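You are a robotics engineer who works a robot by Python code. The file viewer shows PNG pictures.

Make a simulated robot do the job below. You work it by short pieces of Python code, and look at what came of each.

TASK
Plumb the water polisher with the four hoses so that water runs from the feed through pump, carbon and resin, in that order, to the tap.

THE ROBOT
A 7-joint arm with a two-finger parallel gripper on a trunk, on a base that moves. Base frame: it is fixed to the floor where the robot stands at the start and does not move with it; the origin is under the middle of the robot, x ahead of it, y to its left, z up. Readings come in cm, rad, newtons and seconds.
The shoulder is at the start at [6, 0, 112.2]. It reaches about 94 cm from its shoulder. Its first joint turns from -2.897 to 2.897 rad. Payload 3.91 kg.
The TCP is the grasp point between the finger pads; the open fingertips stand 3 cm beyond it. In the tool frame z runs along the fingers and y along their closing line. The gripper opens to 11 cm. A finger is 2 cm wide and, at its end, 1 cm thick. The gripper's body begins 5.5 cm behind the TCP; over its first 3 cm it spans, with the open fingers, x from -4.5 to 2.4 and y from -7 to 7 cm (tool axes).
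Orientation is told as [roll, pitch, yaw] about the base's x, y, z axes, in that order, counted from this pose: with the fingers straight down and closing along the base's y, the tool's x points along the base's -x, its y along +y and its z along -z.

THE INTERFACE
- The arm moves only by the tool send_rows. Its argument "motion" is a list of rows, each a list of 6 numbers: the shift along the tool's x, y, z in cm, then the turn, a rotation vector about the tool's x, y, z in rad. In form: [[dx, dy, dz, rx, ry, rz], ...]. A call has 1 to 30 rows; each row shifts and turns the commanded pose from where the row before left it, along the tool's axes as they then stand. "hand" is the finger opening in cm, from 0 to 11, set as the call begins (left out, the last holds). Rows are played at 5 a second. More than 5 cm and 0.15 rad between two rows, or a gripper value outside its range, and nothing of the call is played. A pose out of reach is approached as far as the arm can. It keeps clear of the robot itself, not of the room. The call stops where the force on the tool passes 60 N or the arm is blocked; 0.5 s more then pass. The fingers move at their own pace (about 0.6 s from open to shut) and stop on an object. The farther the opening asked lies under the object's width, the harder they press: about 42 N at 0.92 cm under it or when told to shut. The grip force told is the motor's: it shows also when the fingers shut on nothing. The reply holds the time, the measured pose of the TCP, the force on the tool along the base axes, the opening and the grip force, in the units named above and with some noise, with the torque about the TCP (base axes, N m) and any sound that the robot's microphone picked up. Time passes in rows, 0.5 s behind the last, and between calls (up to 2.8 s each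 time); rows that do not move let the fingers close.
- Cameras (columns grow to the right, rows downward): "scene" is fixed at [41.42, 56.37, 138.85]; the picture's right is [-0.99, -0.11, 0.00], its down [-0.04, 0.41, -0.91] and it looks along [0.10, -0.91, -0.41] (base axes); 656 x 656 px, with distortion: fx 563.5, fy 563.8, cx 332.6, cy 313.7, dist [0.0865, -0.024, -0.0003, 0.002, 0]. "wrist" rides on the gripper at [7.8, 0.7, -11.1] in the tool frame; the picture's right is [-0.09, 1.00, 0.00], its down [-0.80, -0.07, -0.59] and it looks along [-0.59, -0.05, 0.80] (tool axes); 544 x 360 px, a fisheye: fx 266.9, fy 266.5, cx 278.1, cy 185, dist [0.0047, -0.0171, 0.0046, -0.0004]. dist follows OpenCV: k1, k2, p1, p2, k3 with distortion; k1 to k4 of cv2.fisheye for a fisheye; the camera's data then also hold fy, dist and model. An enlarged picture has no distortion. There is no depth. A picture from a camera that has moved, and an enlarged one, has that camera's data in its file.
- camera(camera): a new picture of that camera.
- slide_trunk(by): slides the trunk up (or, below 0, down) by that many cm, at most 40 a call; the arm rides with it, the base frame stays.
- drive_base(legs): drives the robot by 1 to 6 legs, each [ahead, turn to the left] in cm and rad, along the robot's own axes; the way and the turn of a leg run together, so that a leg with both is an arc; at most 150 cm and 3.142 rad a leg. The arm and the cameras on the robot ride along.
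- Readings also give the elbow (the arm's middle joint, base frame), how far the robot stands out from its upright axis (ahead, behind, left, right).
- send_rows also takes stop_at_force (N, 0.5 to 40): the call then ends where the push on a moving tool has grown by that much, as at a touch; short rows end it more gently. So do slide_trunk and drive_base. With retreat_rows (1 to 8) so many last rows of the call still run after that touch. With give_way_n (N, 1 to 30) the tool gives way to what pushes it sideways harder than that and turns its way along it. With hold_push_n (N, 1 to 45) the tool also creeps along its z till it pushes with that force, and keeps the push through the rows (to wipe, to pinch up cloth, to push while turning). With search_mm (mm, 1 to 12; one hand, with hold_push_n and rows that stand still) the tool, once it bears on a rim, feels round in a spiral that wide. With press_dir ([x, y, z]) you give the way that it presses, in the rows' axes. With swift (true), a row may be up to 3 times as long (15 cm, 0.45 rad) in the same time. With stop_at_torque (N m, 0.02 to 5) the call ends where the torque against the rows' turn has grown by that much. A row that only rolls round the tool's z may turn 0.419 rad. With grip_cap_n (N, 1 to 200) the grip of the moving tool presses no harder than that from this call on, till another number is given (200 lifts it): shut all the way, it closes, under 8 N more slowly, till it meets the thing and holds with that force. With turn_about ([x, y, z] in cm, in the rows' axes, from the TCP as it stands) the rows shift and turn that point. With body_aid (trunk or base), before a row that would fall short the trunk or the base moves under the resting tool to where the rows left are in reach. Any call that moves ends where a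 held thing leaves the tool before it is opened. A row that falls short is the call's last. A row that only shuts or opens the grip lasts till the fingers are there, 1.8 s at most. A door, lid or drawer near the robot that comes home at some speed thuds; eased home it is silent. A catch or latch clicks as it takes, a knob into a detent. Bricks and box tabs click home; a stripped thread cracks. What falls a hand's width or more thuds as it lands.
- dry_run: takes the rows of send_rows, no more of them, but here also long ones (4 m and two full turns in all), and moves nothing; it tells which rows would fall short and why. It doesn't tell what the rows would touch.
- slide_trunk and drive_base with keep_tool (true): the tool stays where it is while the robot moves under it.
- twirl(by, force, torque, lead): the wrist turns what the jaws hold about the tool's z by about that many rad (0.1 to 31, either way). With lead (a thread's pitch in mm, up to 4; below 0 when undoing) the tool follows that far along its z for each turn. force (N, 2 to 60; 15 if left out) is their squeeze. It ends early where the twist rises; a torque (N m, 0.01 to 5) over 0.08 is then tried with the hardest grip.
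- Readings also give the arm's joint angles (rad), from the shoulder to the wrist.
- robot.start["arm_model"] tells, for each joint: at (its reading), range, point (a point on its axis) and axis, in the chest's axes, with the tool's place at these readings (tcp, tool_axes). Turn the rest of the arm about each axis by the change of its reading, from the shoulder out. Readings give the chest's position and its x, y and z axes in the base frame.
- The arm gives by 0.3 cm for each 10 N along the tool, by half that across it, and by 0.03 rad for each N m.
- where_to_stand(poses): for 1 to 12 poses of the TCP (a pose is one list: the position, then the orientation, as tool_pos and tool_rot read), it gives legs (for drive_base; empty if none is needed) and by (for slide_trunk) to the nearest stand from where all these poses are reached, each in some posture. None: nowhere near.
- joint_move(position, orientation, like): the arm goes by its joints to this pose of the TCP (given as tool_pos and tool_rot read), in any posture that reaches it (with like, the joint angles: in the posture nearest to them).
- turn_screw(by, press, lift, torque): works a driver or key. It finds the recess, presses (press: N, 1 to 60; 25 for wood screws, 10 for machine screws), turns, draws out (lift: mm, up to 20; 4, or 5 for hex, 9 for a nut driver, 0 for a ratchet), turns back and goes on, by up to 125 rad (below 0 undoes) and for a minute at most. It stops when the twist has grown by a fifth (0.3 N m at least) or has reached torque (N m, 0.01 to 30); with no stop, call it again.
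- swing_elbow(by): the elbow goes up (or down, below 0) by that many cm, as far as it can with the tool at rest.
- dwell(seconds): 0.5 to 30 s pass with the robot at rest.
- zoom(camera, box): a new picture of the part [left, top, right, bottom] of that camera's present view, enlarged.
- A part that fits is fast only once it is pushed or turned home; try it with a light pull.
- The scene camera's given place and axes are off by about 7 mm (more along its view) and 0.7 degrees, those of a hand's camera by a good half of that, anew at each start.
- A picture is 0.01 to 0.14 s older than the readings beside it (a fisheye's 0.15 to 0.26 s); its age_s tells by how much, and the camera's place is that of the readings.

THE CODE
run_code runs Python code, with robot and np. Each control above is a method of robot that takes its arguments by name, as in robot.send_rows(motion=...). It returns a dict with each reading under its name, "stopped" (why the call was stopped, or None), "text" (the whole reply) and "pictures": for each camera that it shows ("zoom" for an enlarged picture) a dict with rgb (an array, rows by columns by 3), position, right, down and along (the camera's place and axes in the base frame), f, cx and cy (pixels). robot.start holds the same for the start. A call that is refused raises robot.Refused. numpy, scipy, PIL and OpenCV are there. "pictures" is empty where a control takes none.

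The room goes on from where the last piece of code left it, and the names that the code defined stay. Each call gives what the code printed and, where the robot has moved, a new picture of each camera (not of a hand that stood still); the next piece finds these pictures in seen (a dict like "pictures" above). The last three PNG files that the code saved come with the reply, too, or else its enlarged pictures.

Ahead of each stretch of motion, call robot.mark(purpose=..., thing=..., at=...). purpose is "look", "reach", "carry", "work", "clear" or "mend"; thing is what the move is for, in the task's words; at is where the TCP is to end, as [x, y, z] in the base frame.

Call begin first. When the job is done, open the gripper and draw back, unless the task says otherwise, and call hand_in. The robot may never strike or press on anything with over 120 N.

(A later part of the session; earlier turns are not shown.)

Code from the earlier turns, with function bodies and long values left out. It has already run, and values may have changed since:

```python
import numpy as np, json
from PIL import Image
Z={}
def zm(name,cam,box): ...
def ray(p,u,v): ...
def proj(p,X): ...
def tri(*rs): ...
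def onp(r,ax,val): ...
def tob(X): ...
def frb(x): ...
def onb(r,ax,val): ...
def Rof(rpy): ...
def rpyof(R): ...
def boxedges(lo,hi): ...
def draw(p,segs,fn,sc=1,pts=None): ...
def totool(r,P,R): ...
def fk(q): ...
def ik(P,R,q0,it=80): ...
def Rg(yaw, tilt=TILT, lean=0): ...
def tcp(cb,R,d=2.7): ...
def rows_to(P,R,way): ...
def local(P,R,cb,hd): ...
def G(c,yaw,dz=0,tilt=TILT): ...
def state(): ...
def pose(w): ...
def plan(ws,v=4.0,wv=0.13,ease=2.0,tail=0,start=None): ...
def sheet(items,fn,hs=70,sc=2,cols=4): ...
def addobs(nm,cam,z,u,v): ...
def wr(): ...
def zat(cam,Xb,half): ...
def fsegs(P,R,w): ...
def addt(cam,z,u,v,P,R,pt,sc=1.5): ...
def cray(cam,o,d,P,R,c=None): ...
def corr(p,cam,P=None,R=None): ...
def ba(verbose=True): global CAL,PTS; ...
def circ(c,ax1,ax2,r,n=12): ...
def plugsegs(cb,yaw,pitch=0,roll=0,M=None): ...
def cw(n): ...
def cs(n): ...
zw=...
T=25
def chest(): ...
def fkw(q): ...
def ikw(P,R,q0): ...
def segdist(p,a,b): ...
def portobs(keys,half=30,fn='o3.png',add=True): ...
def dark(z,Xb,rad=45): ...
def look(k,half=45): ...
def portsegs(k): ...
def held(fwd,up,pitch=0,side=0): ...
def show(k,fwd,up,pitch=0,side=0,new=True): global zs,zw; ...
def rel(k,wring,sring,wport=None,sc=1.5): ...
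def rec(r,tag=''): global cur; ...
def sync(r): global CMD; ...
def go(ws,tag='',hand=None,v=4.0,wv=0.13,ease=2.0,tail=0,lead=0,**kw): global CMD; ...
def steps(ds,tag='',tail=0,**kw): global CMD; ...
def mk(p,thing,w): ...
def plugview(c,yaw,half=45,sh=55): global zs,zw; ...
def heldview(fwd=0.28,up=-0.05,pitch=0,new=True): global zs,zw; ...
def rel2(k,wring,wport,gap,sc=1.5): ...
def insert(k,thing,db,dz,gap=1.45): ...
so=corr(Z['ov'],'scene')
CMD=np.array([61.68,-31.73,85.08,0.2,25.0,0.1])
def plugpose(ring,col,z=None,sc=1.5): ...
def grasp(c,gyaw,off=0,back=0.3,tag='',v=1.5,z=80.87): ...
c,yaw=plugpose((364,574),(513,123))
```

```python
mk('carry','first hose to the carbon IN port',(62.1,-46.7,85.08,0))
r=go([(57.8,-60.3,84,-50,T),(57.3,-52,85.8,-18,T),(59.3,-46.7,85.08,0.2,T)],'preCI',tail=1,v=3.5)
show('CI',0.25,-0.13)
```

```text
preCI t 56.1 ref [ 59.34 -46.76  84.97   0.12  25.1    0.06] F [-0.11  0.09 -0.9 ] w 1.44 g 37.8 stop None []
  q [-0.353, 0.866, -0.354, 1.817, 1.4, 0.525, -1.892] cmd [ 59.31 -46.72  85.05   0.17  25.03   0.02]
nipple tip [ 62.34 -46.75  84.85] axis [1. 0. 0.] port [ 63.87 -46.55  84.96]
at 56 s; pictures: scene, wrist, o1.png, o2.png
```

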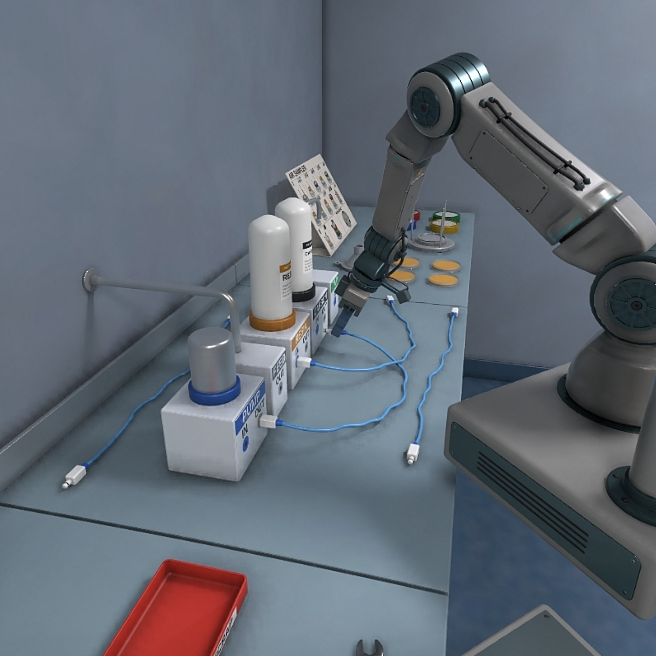

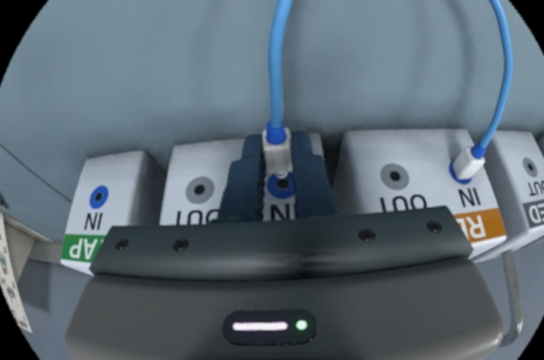

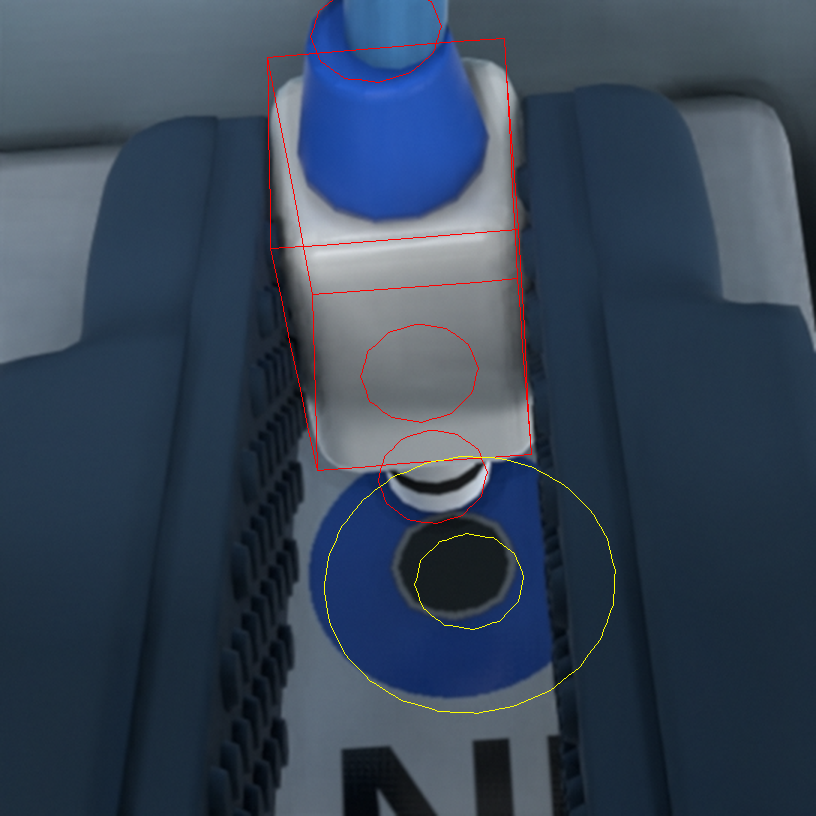

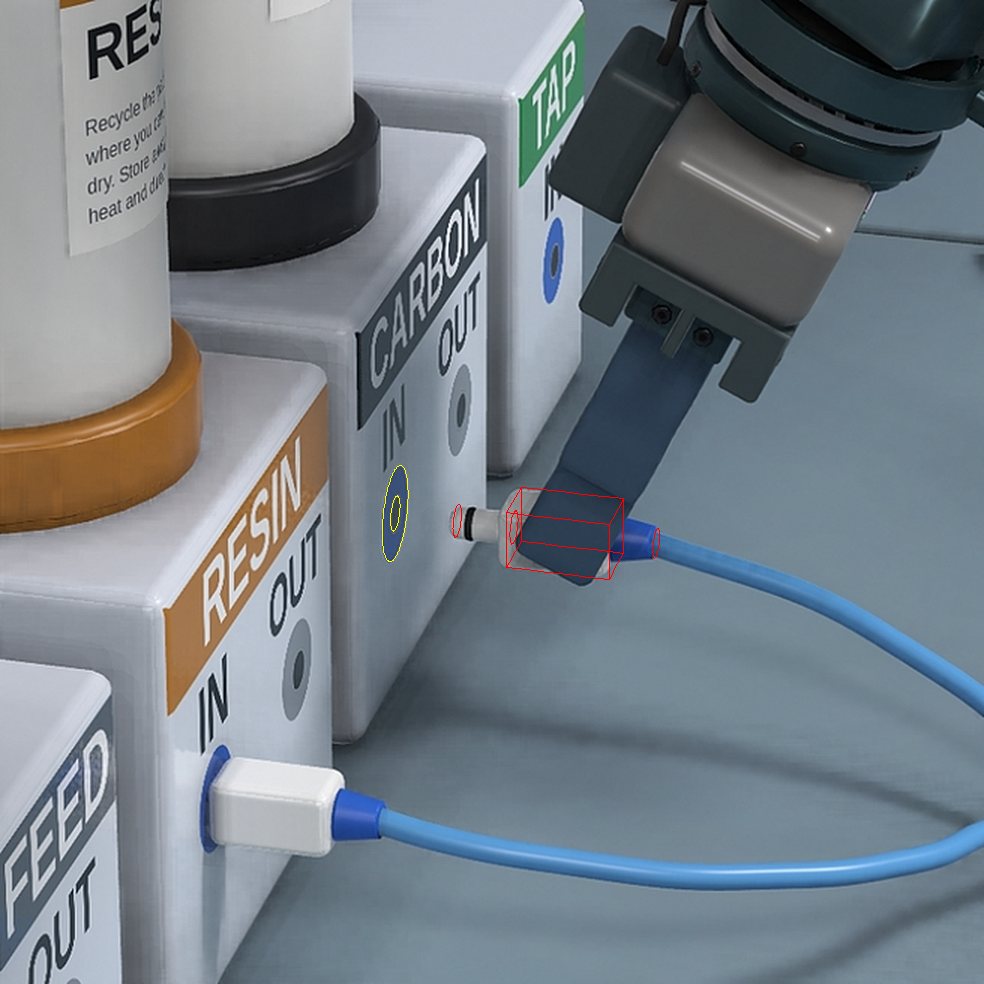

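```python
Xp,Xr=rel('CI',(437,488),(469,524),wport=(454,566))
d=Xp-Xr;print(d)
if abs(d[1])<0.4 and abs(d[2])<0.3:
    ok=insert('CI','first hose into the carbon IN port',d[1],d[2]+0.03,gap=d[0]-0.5)
    CMD[:3]=state()[0][:3]-[0.3,0,0];CMD[3:]=[0.2,25,0]
    Z['ov']=robot.zoom(camera='scene',box=[270,260,470,460])['pictures']['zoom']
    Z['m1']=corr(robot.zoom(camera='scene',box=[340,250,450,360])['pictures']['zoom'],'scene')
```

```text
port px 453.75 565.75 port [ 63.89 -46.68  84.85] [0.05, 0.05] ring [ 62.01 -46.72  84.77] [0.05, 0.05] port-ring [1.88 0.04 0.07] ring-ref [ 2.68  0.03 -0.2 ]
[1.88 0.04 0.07]
push CI t 58.5 ref [ 62.17 -46.79  85.2   -0.17  24.29   0.17] F [-17.9    1.67   0.2 ] w 1.44 g 37.9 stop None ['heard: snap']
  M [0.01 0.31 0.11] cmd [ 62.99 -46.67  85.15   0.17  25.03   0.02]
pull CI t 59.6 ref [ 62.12 -46.7   85.12   0.06  25.27  -0.06] F [ 6.06 -2.19 -2.9 ] w 1.44 g 37.5 stop None ['mean force: [3.71, -2.83, -2.85]']
  M [-0.07 -0.05 -0.06] cmd [ 61.77 -46.67  85.15   0.17  25.03   0.02]
at 60 s; pictures: scene, wrist, 158_zoom.png, 159_zoom.png
```

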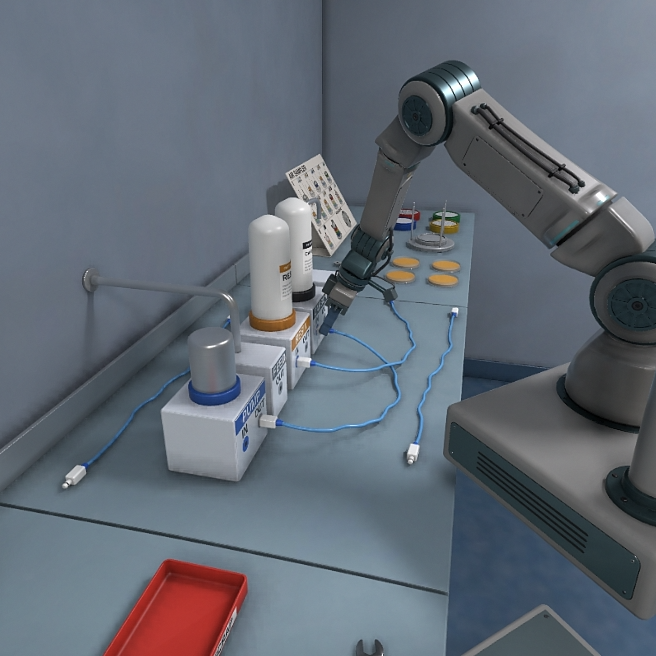

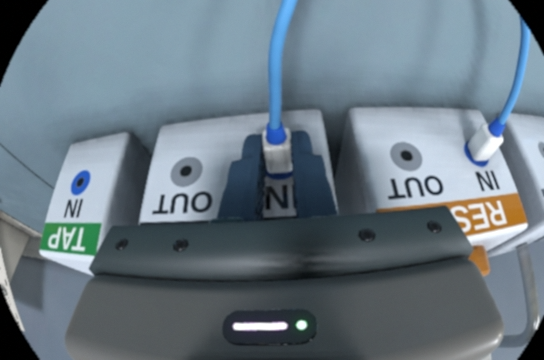

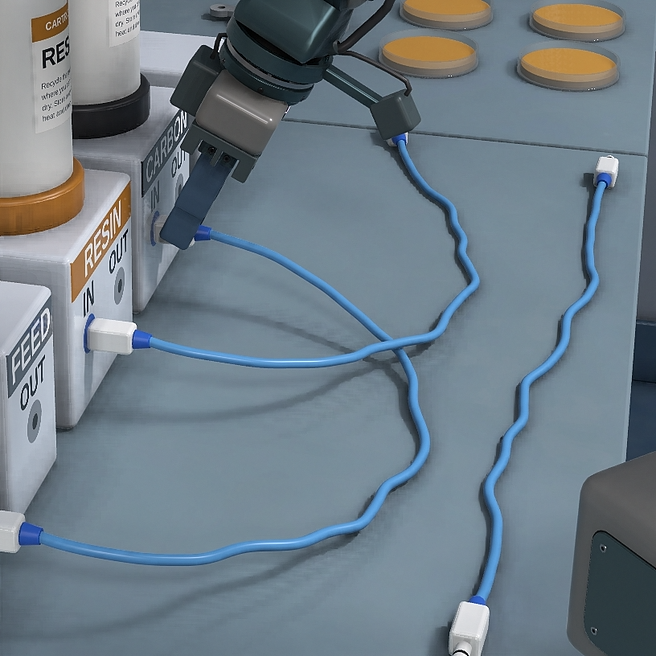

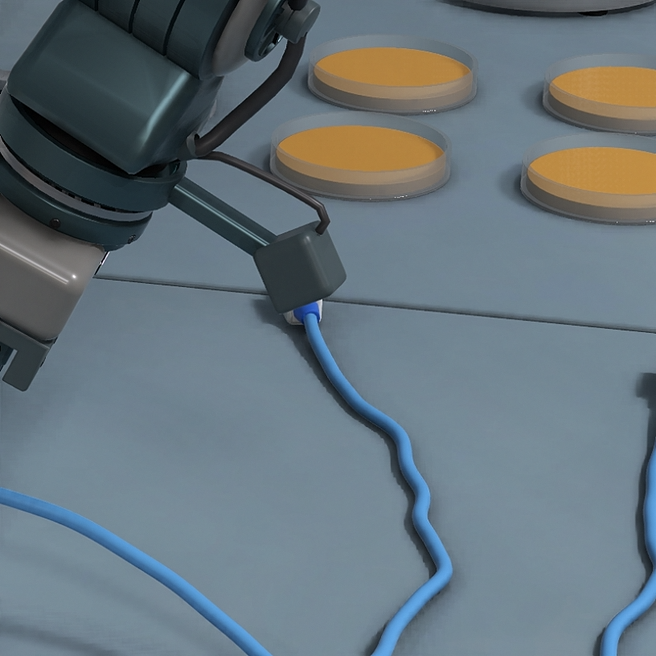

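```python
so=corr(Z['ov'],'scene')
print('C apex',onb(ray(so,428,440),2,80.3),'A',[onb(ray(so,*p),2,80.3) for p in [(489,490),(523,390),(568,320),(595,275)]],'B apex',onb(ray(so,476,283),2,80.3))
col=onb(ray(Z['m1'],310,317),2,80.76);h2=onb(ray(Z['m1'],335,375),2,80.45);print(col,h2,np.degrees(np.arctan2(*(col-h2)[1::-1])))
mk('clear','first hose at the carbon IN port',(60.3,-46.8,88.3,0))
r=go([(60.3,-46.8,88.3,-1,T)],'off',hand=3.6,lead=2,v=2.0,ease=1.0)
c0=col+2.3*np.array([np.cos(np.radians(-70)),np.sin(np.radians(-70)),0])
mk('reach','second hose (carbon to resin), free plug',(c0[0],c0[1],80.85,-70))
r=go([(55,-60,89.5,-35,T),(c0[0]-0.3,c0[1]+1.0,84,-70,T)],'preB-',tail=1)
plugview(c0,-70)
```

```text
C apex [ 43.22 -32.19  80.3 ] A [array([ 39.15, -27.83,  80.3 ]), array([ 38.31, -39.37,  80.3 ]), array([ 36.25, -49.21,  80.3 ]), array([ 34.89, -56.28,  80.3 ])] B apex [ 42.77 -53.    80.3 ]
[ 51.37 -75.19  80.76] [ 49.47 -69.9   80.45] -70.27199862528956
off t 62.1 ref [ 60.37 -46.59  88.31  -0.97  25.27  -0.11] F [-0.34  0.26 -0.2 ] w 3.58 g 0.1 stop None []
  q [-0.389, 0.81, -0.389, 1.808, 1.297, 0.541, -1.751] cmd [ 60.32 -46.74  88.3   -0.99  25.08  -0.03]
preB- t 65.1 ref [ 51.85 -76.38  84.12 -69.9   24.75   0.06] F [ 0.52 -0.84  0.6 ] w 3.58 g 0.1 stop None []
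  q [-0.239, 1.312, -0.864, 1.145, 1.131, 0.668, -0.323] cmd [ 51.85 -76.36  84.04 -69.97  24.93   0.02]
at 65 s; pictures: scene, wrist, o1.png, o2.png
```

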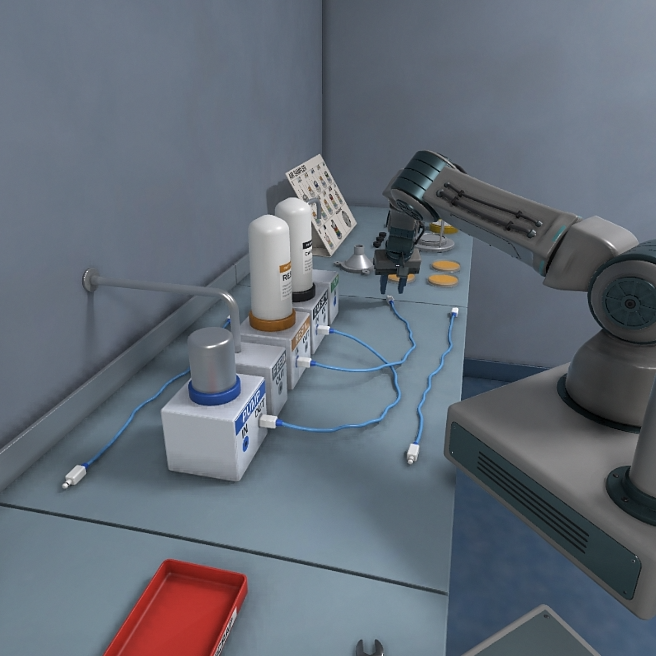

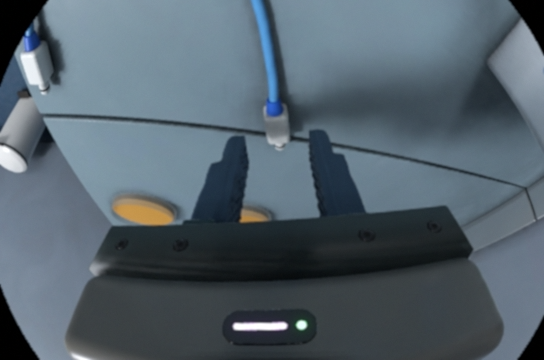

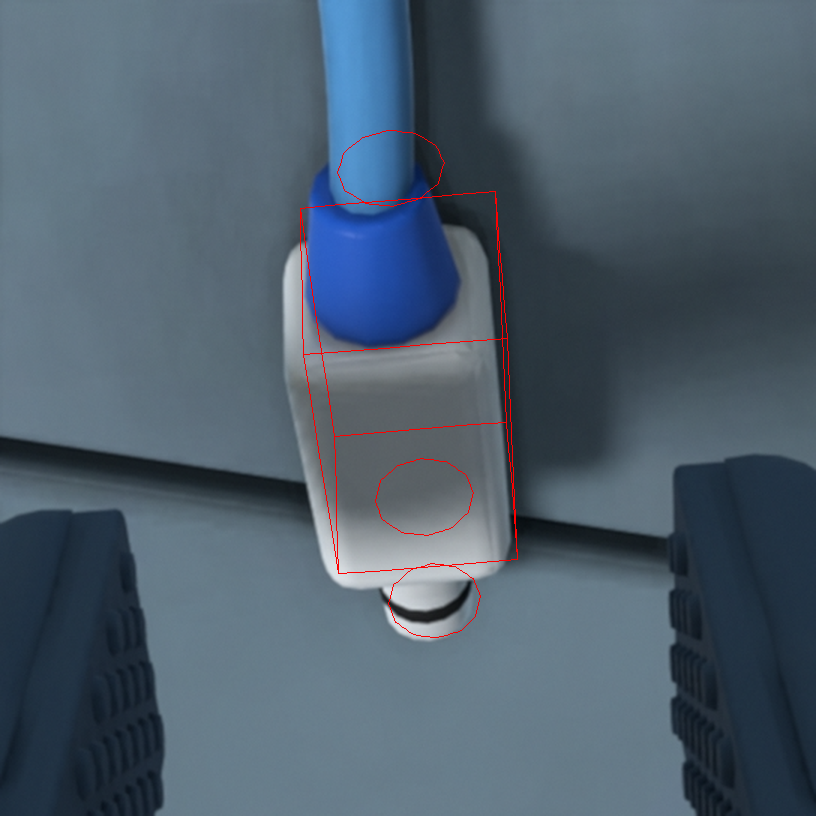

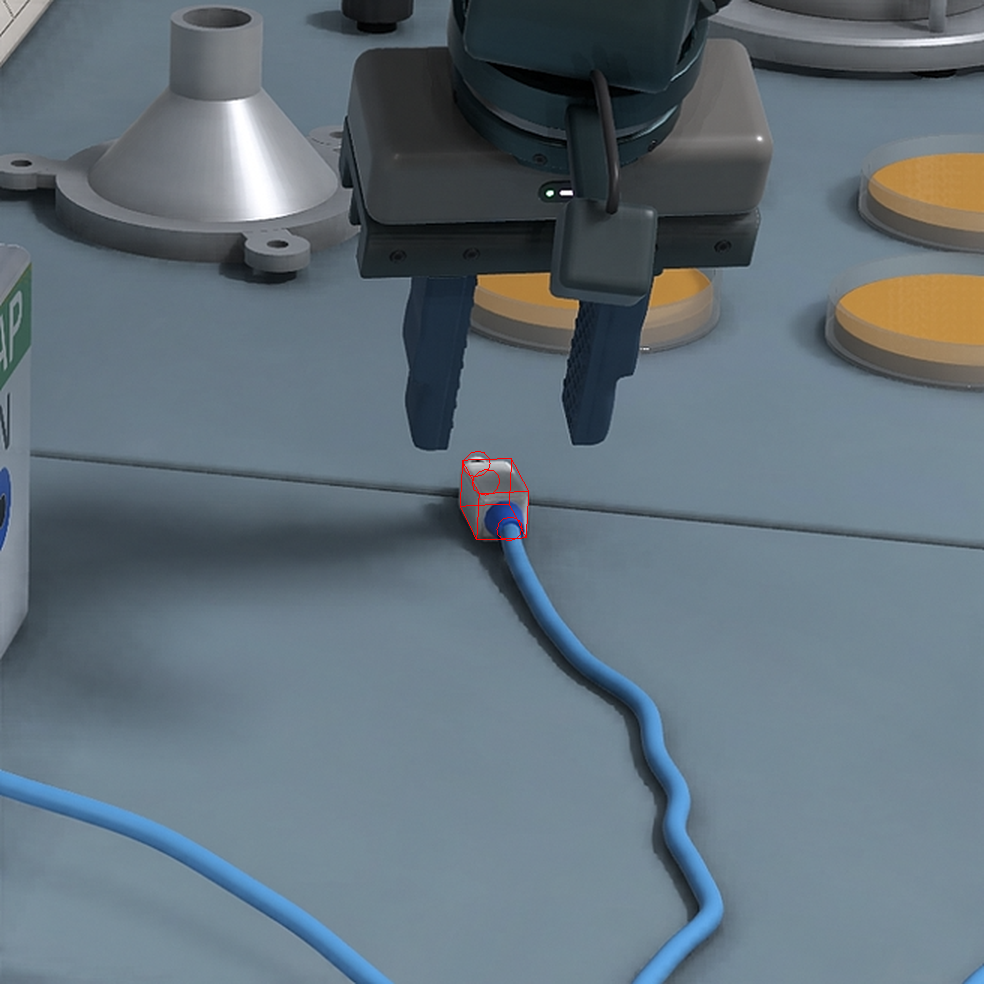

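```python
c,yaw=plugpose((426,616),(371,190))
grasp(c,yaw,off=0,back=0.35,tag='B-')
```

```text
plug [ 52.09 -77.52  80.76] yaw -68.96285875625459 len 4.513046489126218
ref [ 51.97 -77.19  80.76]
down B- t 66.9 ref [ 51.79 -77.17  80.95 -69.38  25.21   0.  ] F [ 0.11 -0.09  0.8 ] w 3.58 g 0.1 stop None []
  q [-0.211, 1.386, -0.857, 1.082, 1.169, 0.644, -0.335] cmd [ 51.91 -77.19  80.89 -69.09  25.06   0.  ]
shut t 67.5 ref [ 51.81 -77.16  80.92 -68.81  25.15  -0.06] F [ 0.14 -0.28  0.6 ] w 1.47 g 41.8 stop None ['mean force: [-0.07, 0.2, 0.09]']
at 67 s; pictures: scene, wrist, o1.png, o2.png
```

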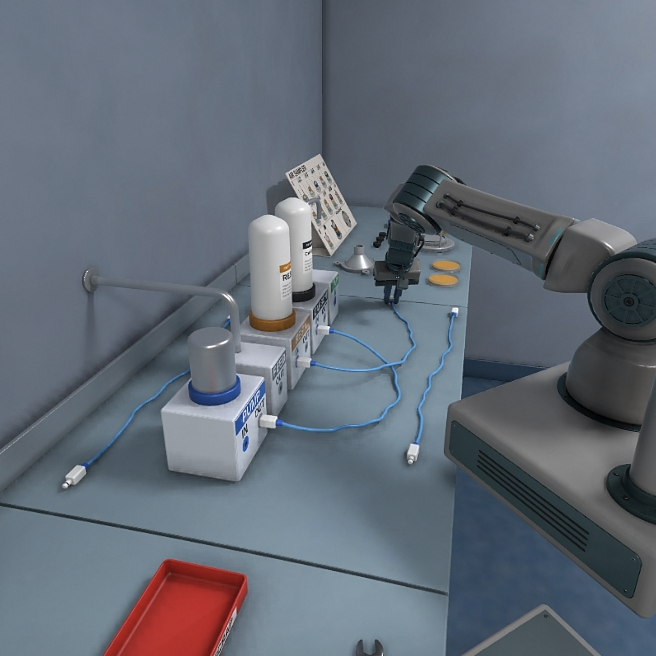

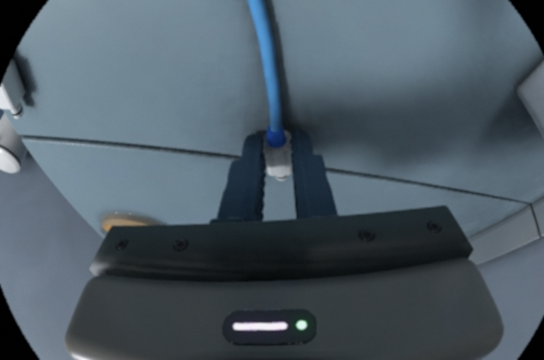

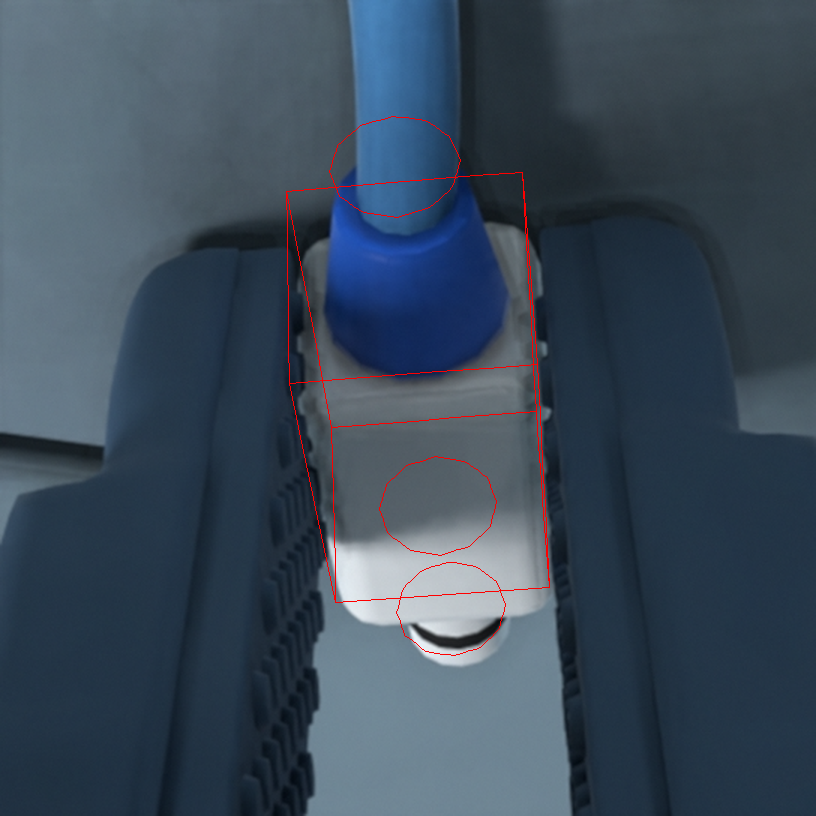

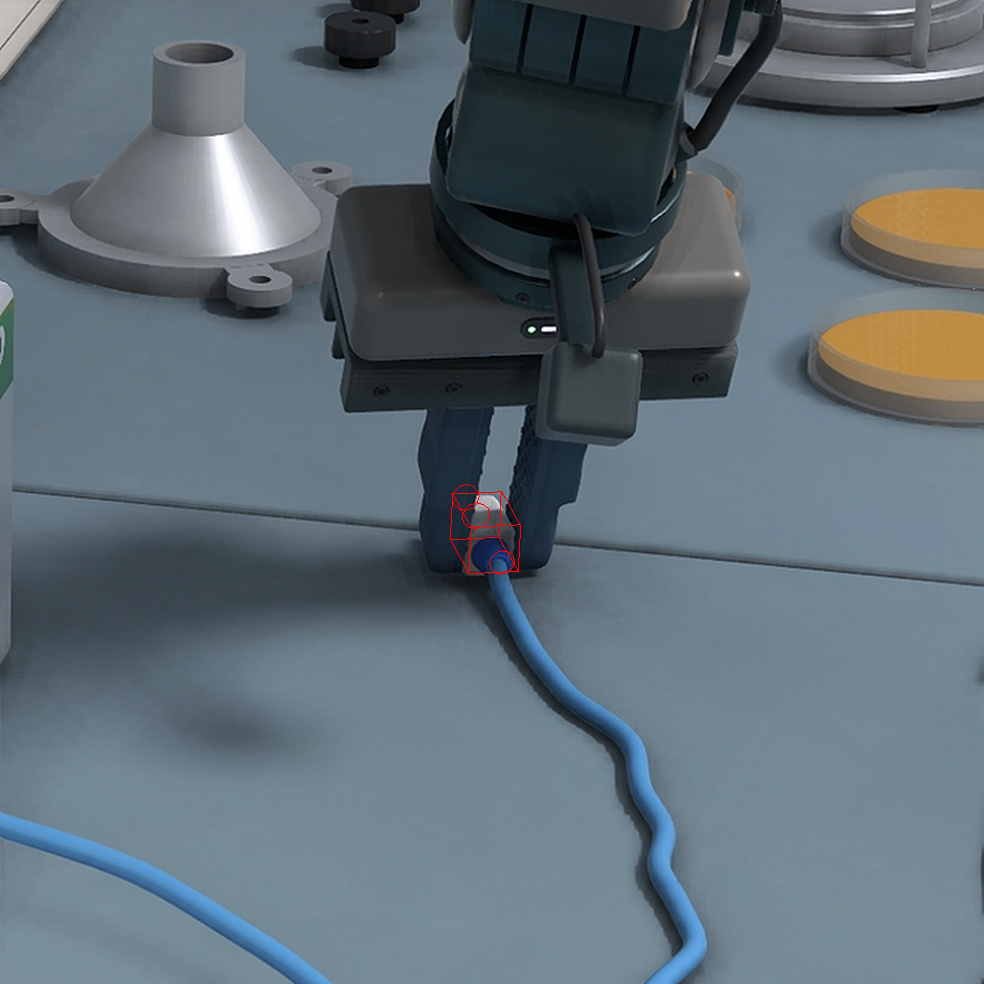

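```python
sp_=onb(ray(corr(Z['u'],'scene'),452,82),1,-63.2);print('spout end',sp_,onb(ray(corr(Z['u'],'scene'),443,40),1,-63.2))
assert sp_[0]>62.5
mk('carry','second hose to the carbon OUT port',(62.0,-53.05,85.08,0))
r=go([(54.8,-73.5,84.8,-56,T),(58.3,-63,85.8,-24,T),(59.15,-53.05,85.1,0.2,T)],'preCO',tail=1,v=3.5)
show('CO',0.42,-0.13)
```

```text
spout end [ 67.94 -63.2  105.38] [ 68.92 -63.2  109.97]
preCO t 70.4 ref [ 59.17 -53.11  85.12  -0.06  24.87   0.  ] F [ 0.89 -0.58 -0.4 ] w 1.47 g 42.1 stop None []
  q [-0.258, 0.934, -0.379, 1.656, 1.257, 0.611, -1.789] cmd [ 59.16 -53.07  85.11   0.12  24.96   0.  ]
nipple tip [ 62.34 -53.12  84.98] axis [ 1. -0. -0.] port [ 63.87 -52.89  84.96]
at 70 s; pictures: scene, wrist, o1.png, o2.png
```

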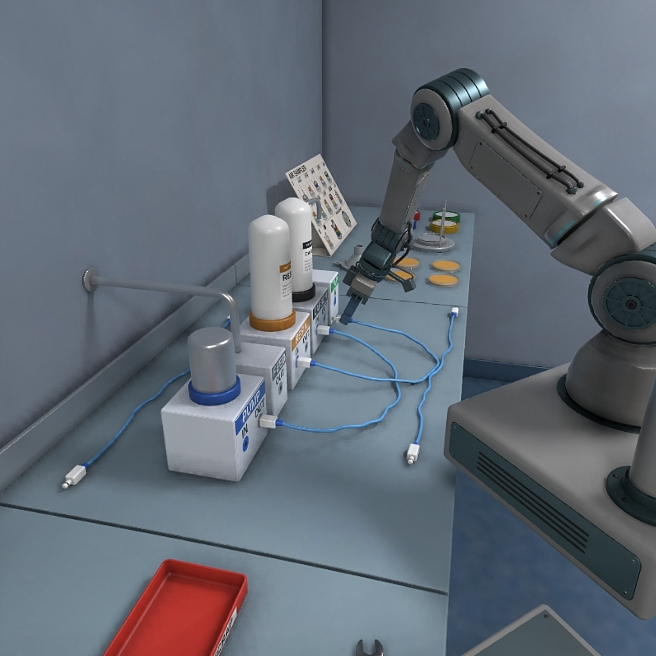

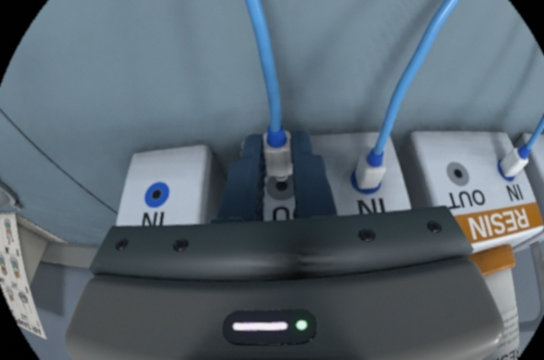

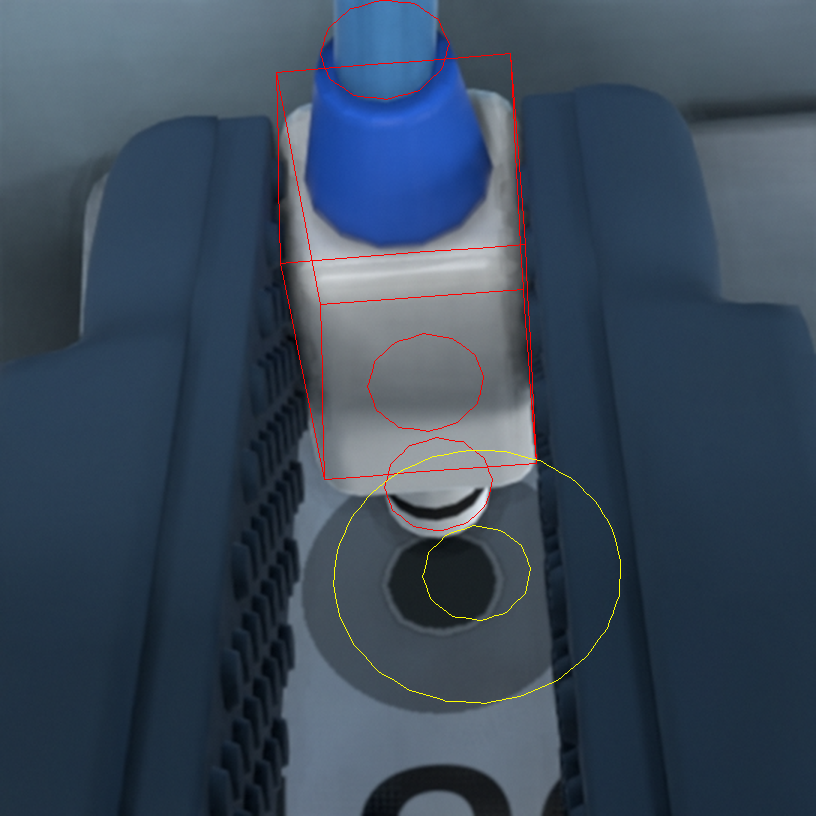

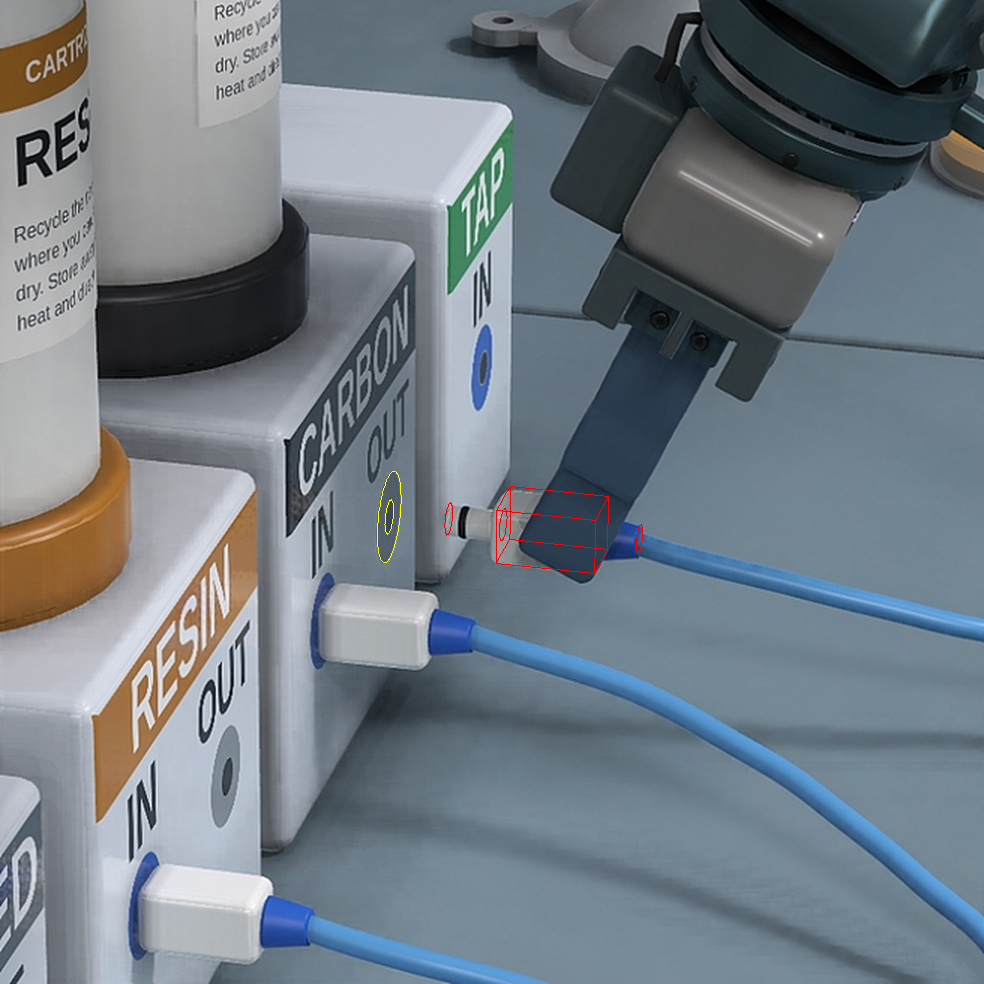

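```python
Xp,Xr=rel('CO',(439,514),(463,522),wport=(442,582))
d=Xp-Xr;print(d)
if abs(d[1])<0.4 and abs(d[2])<0.3:
    ok=insert('CO','second hose into the carbon OUT port',d[1],d[2],gap=d[0]-0.5)
    CMD[:3]=0.5*(CMD[:3]+state()[0][:3]-[0.3,0,0]);CMD[3:]=[0.2,25,0]
    Z['ov']=robot.zoom(camera='scene',box=[270,270,470,470])['pictures']['zoom']
    Z['m1']=corr(robot.zoom(camera='scene',box=[370,295,480,405])['pictures']['zoom'],'scene')
```

```text
port px 441.75 581.75 port [ 63.97 -53.17  84.89] [0.07, 0.07] ring [ 61.98 -53.1   84.99] [0.04, 0.04] port-ring [ 1.99 -0.07 -0.1 ] ring-ref [ 2.81  0.01 -0.13]
[ 1.99 -0.07 -0.1 ]
push CO t 73.5 ref [ 61.88 -53.02  85.08   0.4   24.69  -0.06] F [-6.81  1.79  2.9 ] w 1.47 g 41.5 stop stopped in row 11: the force on the tool changed by as much as was asked; the commanded pose now lies on the row's line, as far along as the tool got ['heard: snap']
  M [0.03 0.02 0.04] cmd [ 61.88 -53.02  85.08   0.4   24.69  -0.06]
pull CO t 74.7 ref [ 61.86 -53.01  85.04   0.12  25.32   0.23] F [7.17 0.69 0.6 ] w 1.47 g 42.2 stop None ['mean force: [6.77, -0.11, 0.27]']
  M [ 0.01 -0.17  0.01] cmd [ 61.24 -53.02  85.08   0.4   24.69  -0.06]
at 75 s; pictures: scene, wrist, 184_zoom.png, 185_zoom.png
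```

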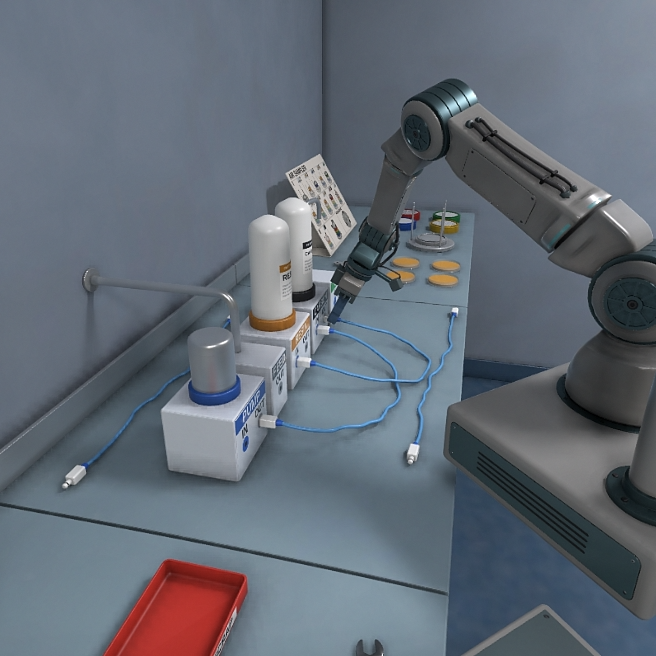

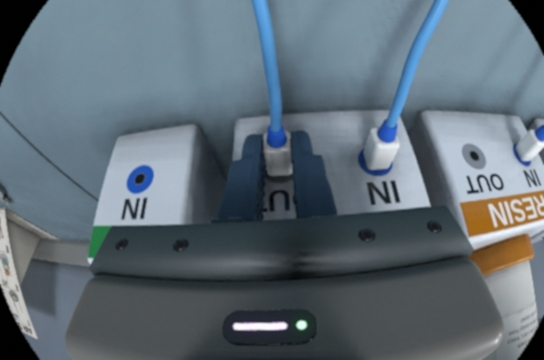

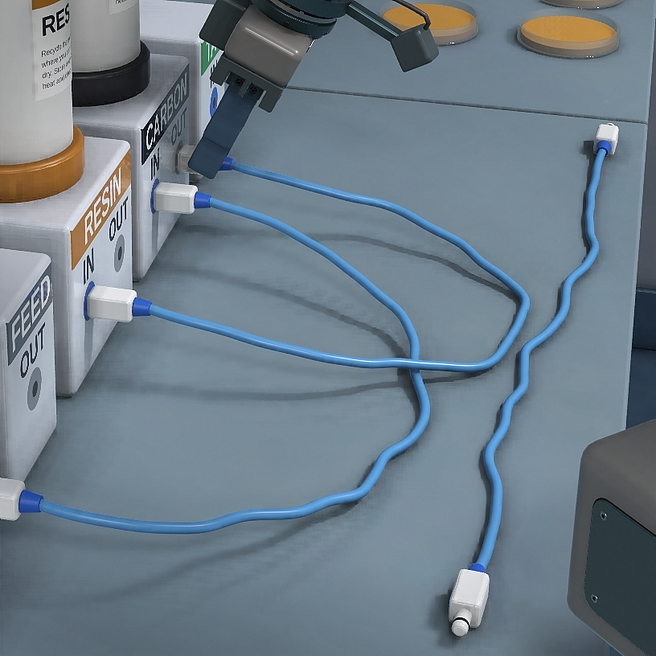

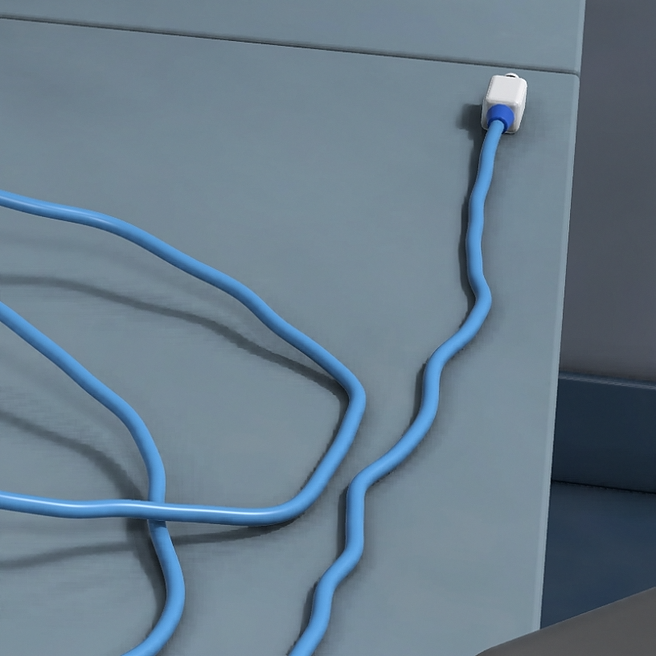

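```python
def dry(ws,start=None):
    P,R=pose(CMD if start is None else start)
    return robot.dry_run(motion=rows_to(P,R,[pose(list(w)+[T,0][len(w)-4:]) for w in ws]))['text']
colA=onb(ray(Z['m1'],499,122),2,80.76);hA=onb(ray(Z['m1'],484,175),2,80.45);print(colA,hA)
so=corr(Z['ov'],'scene');print('A+',onb(ray(so,460,628),2,80.76),onb(ray(so,479,567),2,80.76))
base=[(60.2,-53,88.3,0),(47,-66,90,-45),(35.2,-73.5,84,-90),(35.2,-73.8,80.9,-90),(42,-70,93,-60),(55,-65,91,-20),(59.2,-63.2,85.1,0),(62,-63.2,85.1,0),(60.2,-63.2,88.3,0),(54,-48,92,20),(47,-32,92,55)]
for p in [(39,-16,88),(40,-19,95),(40,-19,105),(42,-22,110),(39,-20,80)]:
    print(p,dry(base+[(p[0],p[1],85,p[2]),(p[0],p[1],80.9,p[2]),(44,-22,92,70),(54,-33,91,30),(59.2,-38,85.1,0)]))
print(dry([(60.2,-53,88.3,0),(54,-40,92,25),(46,-25,92,55),(38.9,-14.5,85,86),(38.9,-14.5,80.9,86),(44,-20,92,70),(54,-33,91,30),(59.2,-38,85.1,0)]))
```

```text
[ 35.17 -71.27  80.76] [ 35.49 -66.46  80.45]
A+ [ 38.88 -11.97  80.76] [ 38.53 -17.03  80.76]
(39, -16, 88) every row is in reach
(40, -19, 95) every row is in reach
(40, -19, 105) every row is in reach
(42, -22, 110) every row is in reach
(39, -20, 80) every row is in reach
every row is in reach
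at 75 s; pictures: scene, wrist
```

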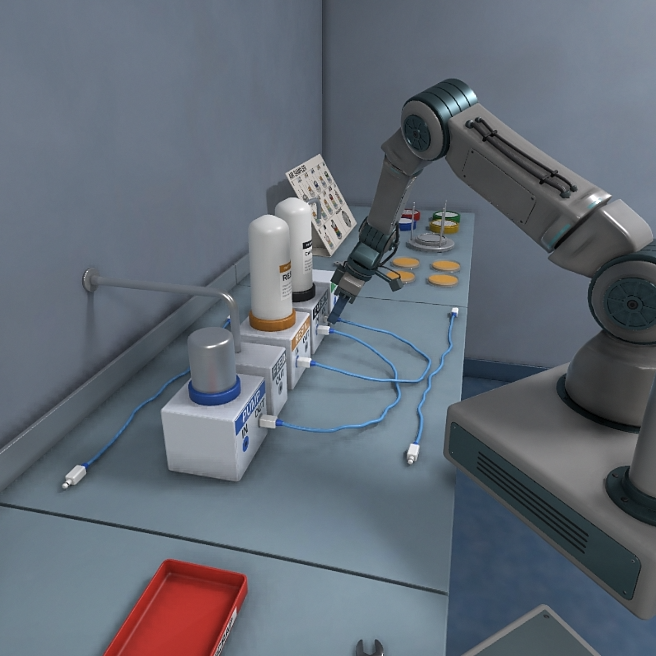

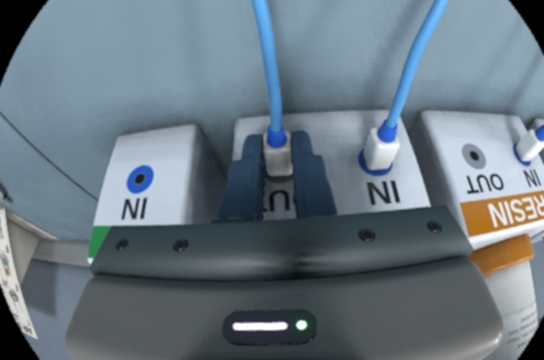

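```python
mk('clear','second hose at the carbon OUT port',(60.0,-53.2,88.3,0))
r=go([(60.0,-53.2,88.3,-1,T)],'off',hand=3.6,lead=2,v=2.0,ease=1.0)
c0=np.array([35.05,-73.6,80.76])
mk('reach','third hose (resin to tap)',(c0[0],c0[1],80.85,-92))
r=go([(47,-65,89.5,-48,T),(35.1,-72.6,84,-92,T)],'preA-',tail=1)
plugview(c0,-92)
```

```text
off t 77.3 ref [ 60.02 -53.34  88.2   -0.92  24.98  -0.  ] F [-0.85 -0.42 -0.7 ] w 3.56 g 0.0 stop None []
  q [-0.297, 0.897, -0.426, 1.632, 1.196, 0.653, -1.684] cmd [ 60.01 -53.24  88.27  -0.97  24.99  -0.  ]
preA- t 81.0 ref [ 35.21 -72.58  83.78 -91.79  24.92   0.29] F [-0.04 -0.41  0.6 ] w 3.56 g 0.0 stop None []
  q [-0.246, 1.145, -0.852, 1.649, 1.314, 0.478, -0.431] cmd [ 35.13 -72.59  83.93 -91.94  24.98   0.09]
at 81 s; pictures: scene, wrist, o1.png, o2.png
```

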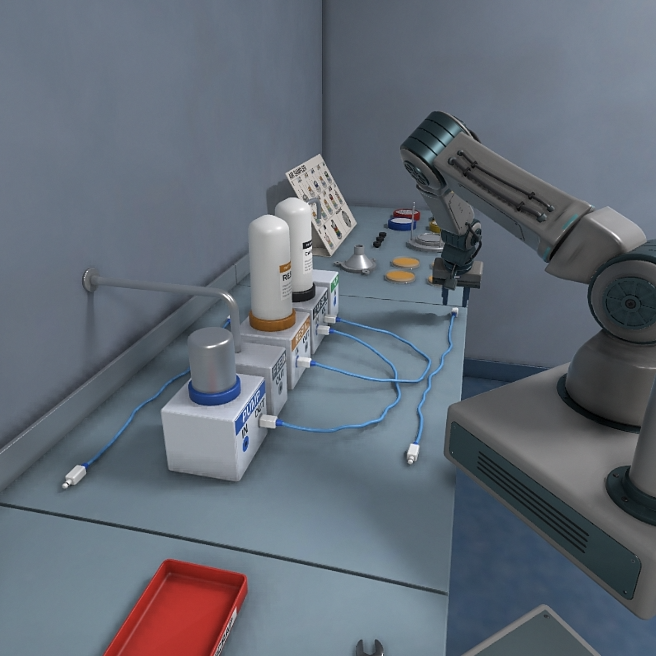

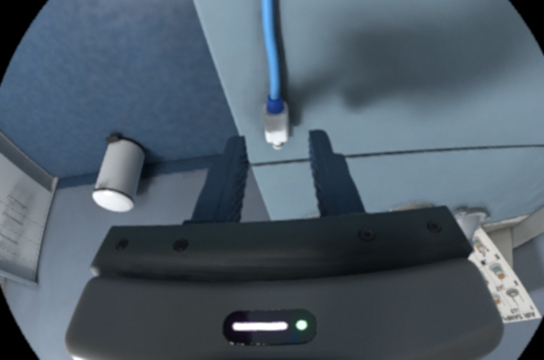

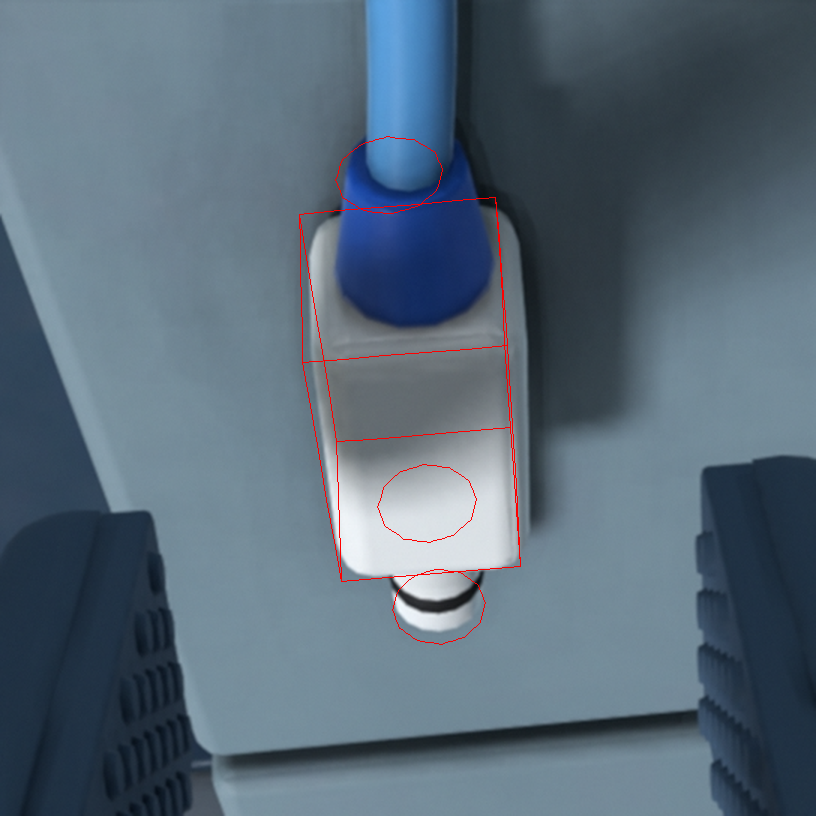

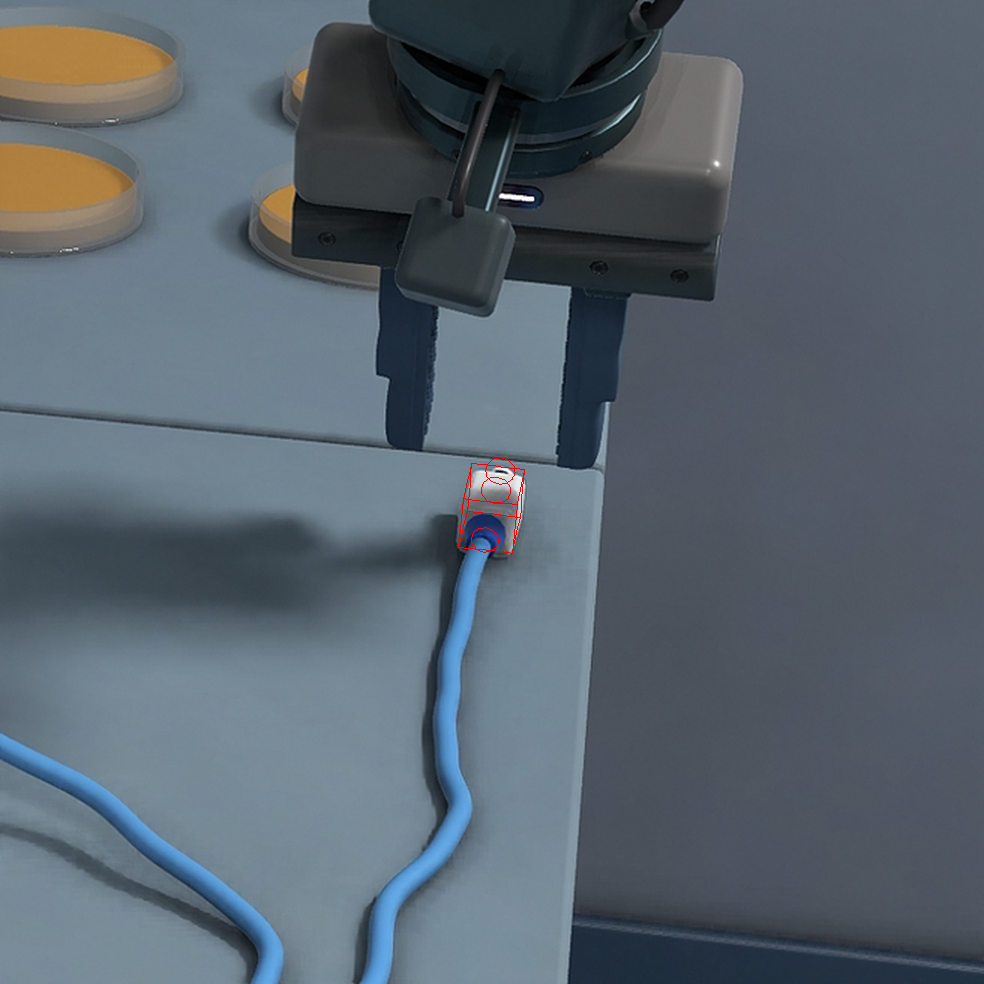

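```python
c,yaw=plugpose((437,606),(409,168))
grasp(c,yaw,off=0,back=0.35,tag='A-')
Image.open('o1.png').save('o0.png')
assert 1.35<cur['gripper_width']<1.6
mk('carry','third hose to the tap IN port',(62.0,-63.3,85.08,0))
r=go([(36,-71,89,-88,T),(43,-65,99,-62,T),(55,-63.5,95,-22,T),(59.2,-63.3,85.1,0.2,T)],'preTI',tail=1,v=3.5)
show('TI',0.35,-0.13)
```

```text
plug [ 35.13 -73.51  80.76] yaw -93.76845096784807 len 4.5181889191670255
ref [ 35.15 -73.16  80.76]
down A- t 82.8 ref [ 35.03 -73.19  80.68 -93.91  24.75   0.17] F [ 0.34 -0.26 -0.4 ] w 3.56 g 0.1 stop None []
  q [-0.22, 1.213, -0.824, 1.599, 1.33, 0.454, -0.387] cmd [ 35.12 -73.17  80.81 -93.81  24.93   0.05]
shut t 83.3 ref [ 35.19 -73.32  80.65 -93.91  24.75   0.06] F [ 0.45  0.37 -0.4 ] w 1.46 g 42.3 stop None ['mean force: [-0.11, 0.03, 0.06]']
preTI t 87.5 ref [ 59.43 -63.3   85.09   0.12  24.98  -0.06] F [-0.11  0.79  0.  ] w 1.46 g 41.8 stop None []
  q [-0.138, 1.103, -0.456, 1.29, 1.124, 0.806, -1.63] cmd [ 59.27 -63.3   85.1    0.17  24.99  -0.02]
nipple tip [ 62.53 -63.3   84.96] axis [ 1.  0. -0.] port [ 63.9  -63.08  84.96]
at 88 s; pictures: scene, wrist, o0.png, o1.png, o2.png
```

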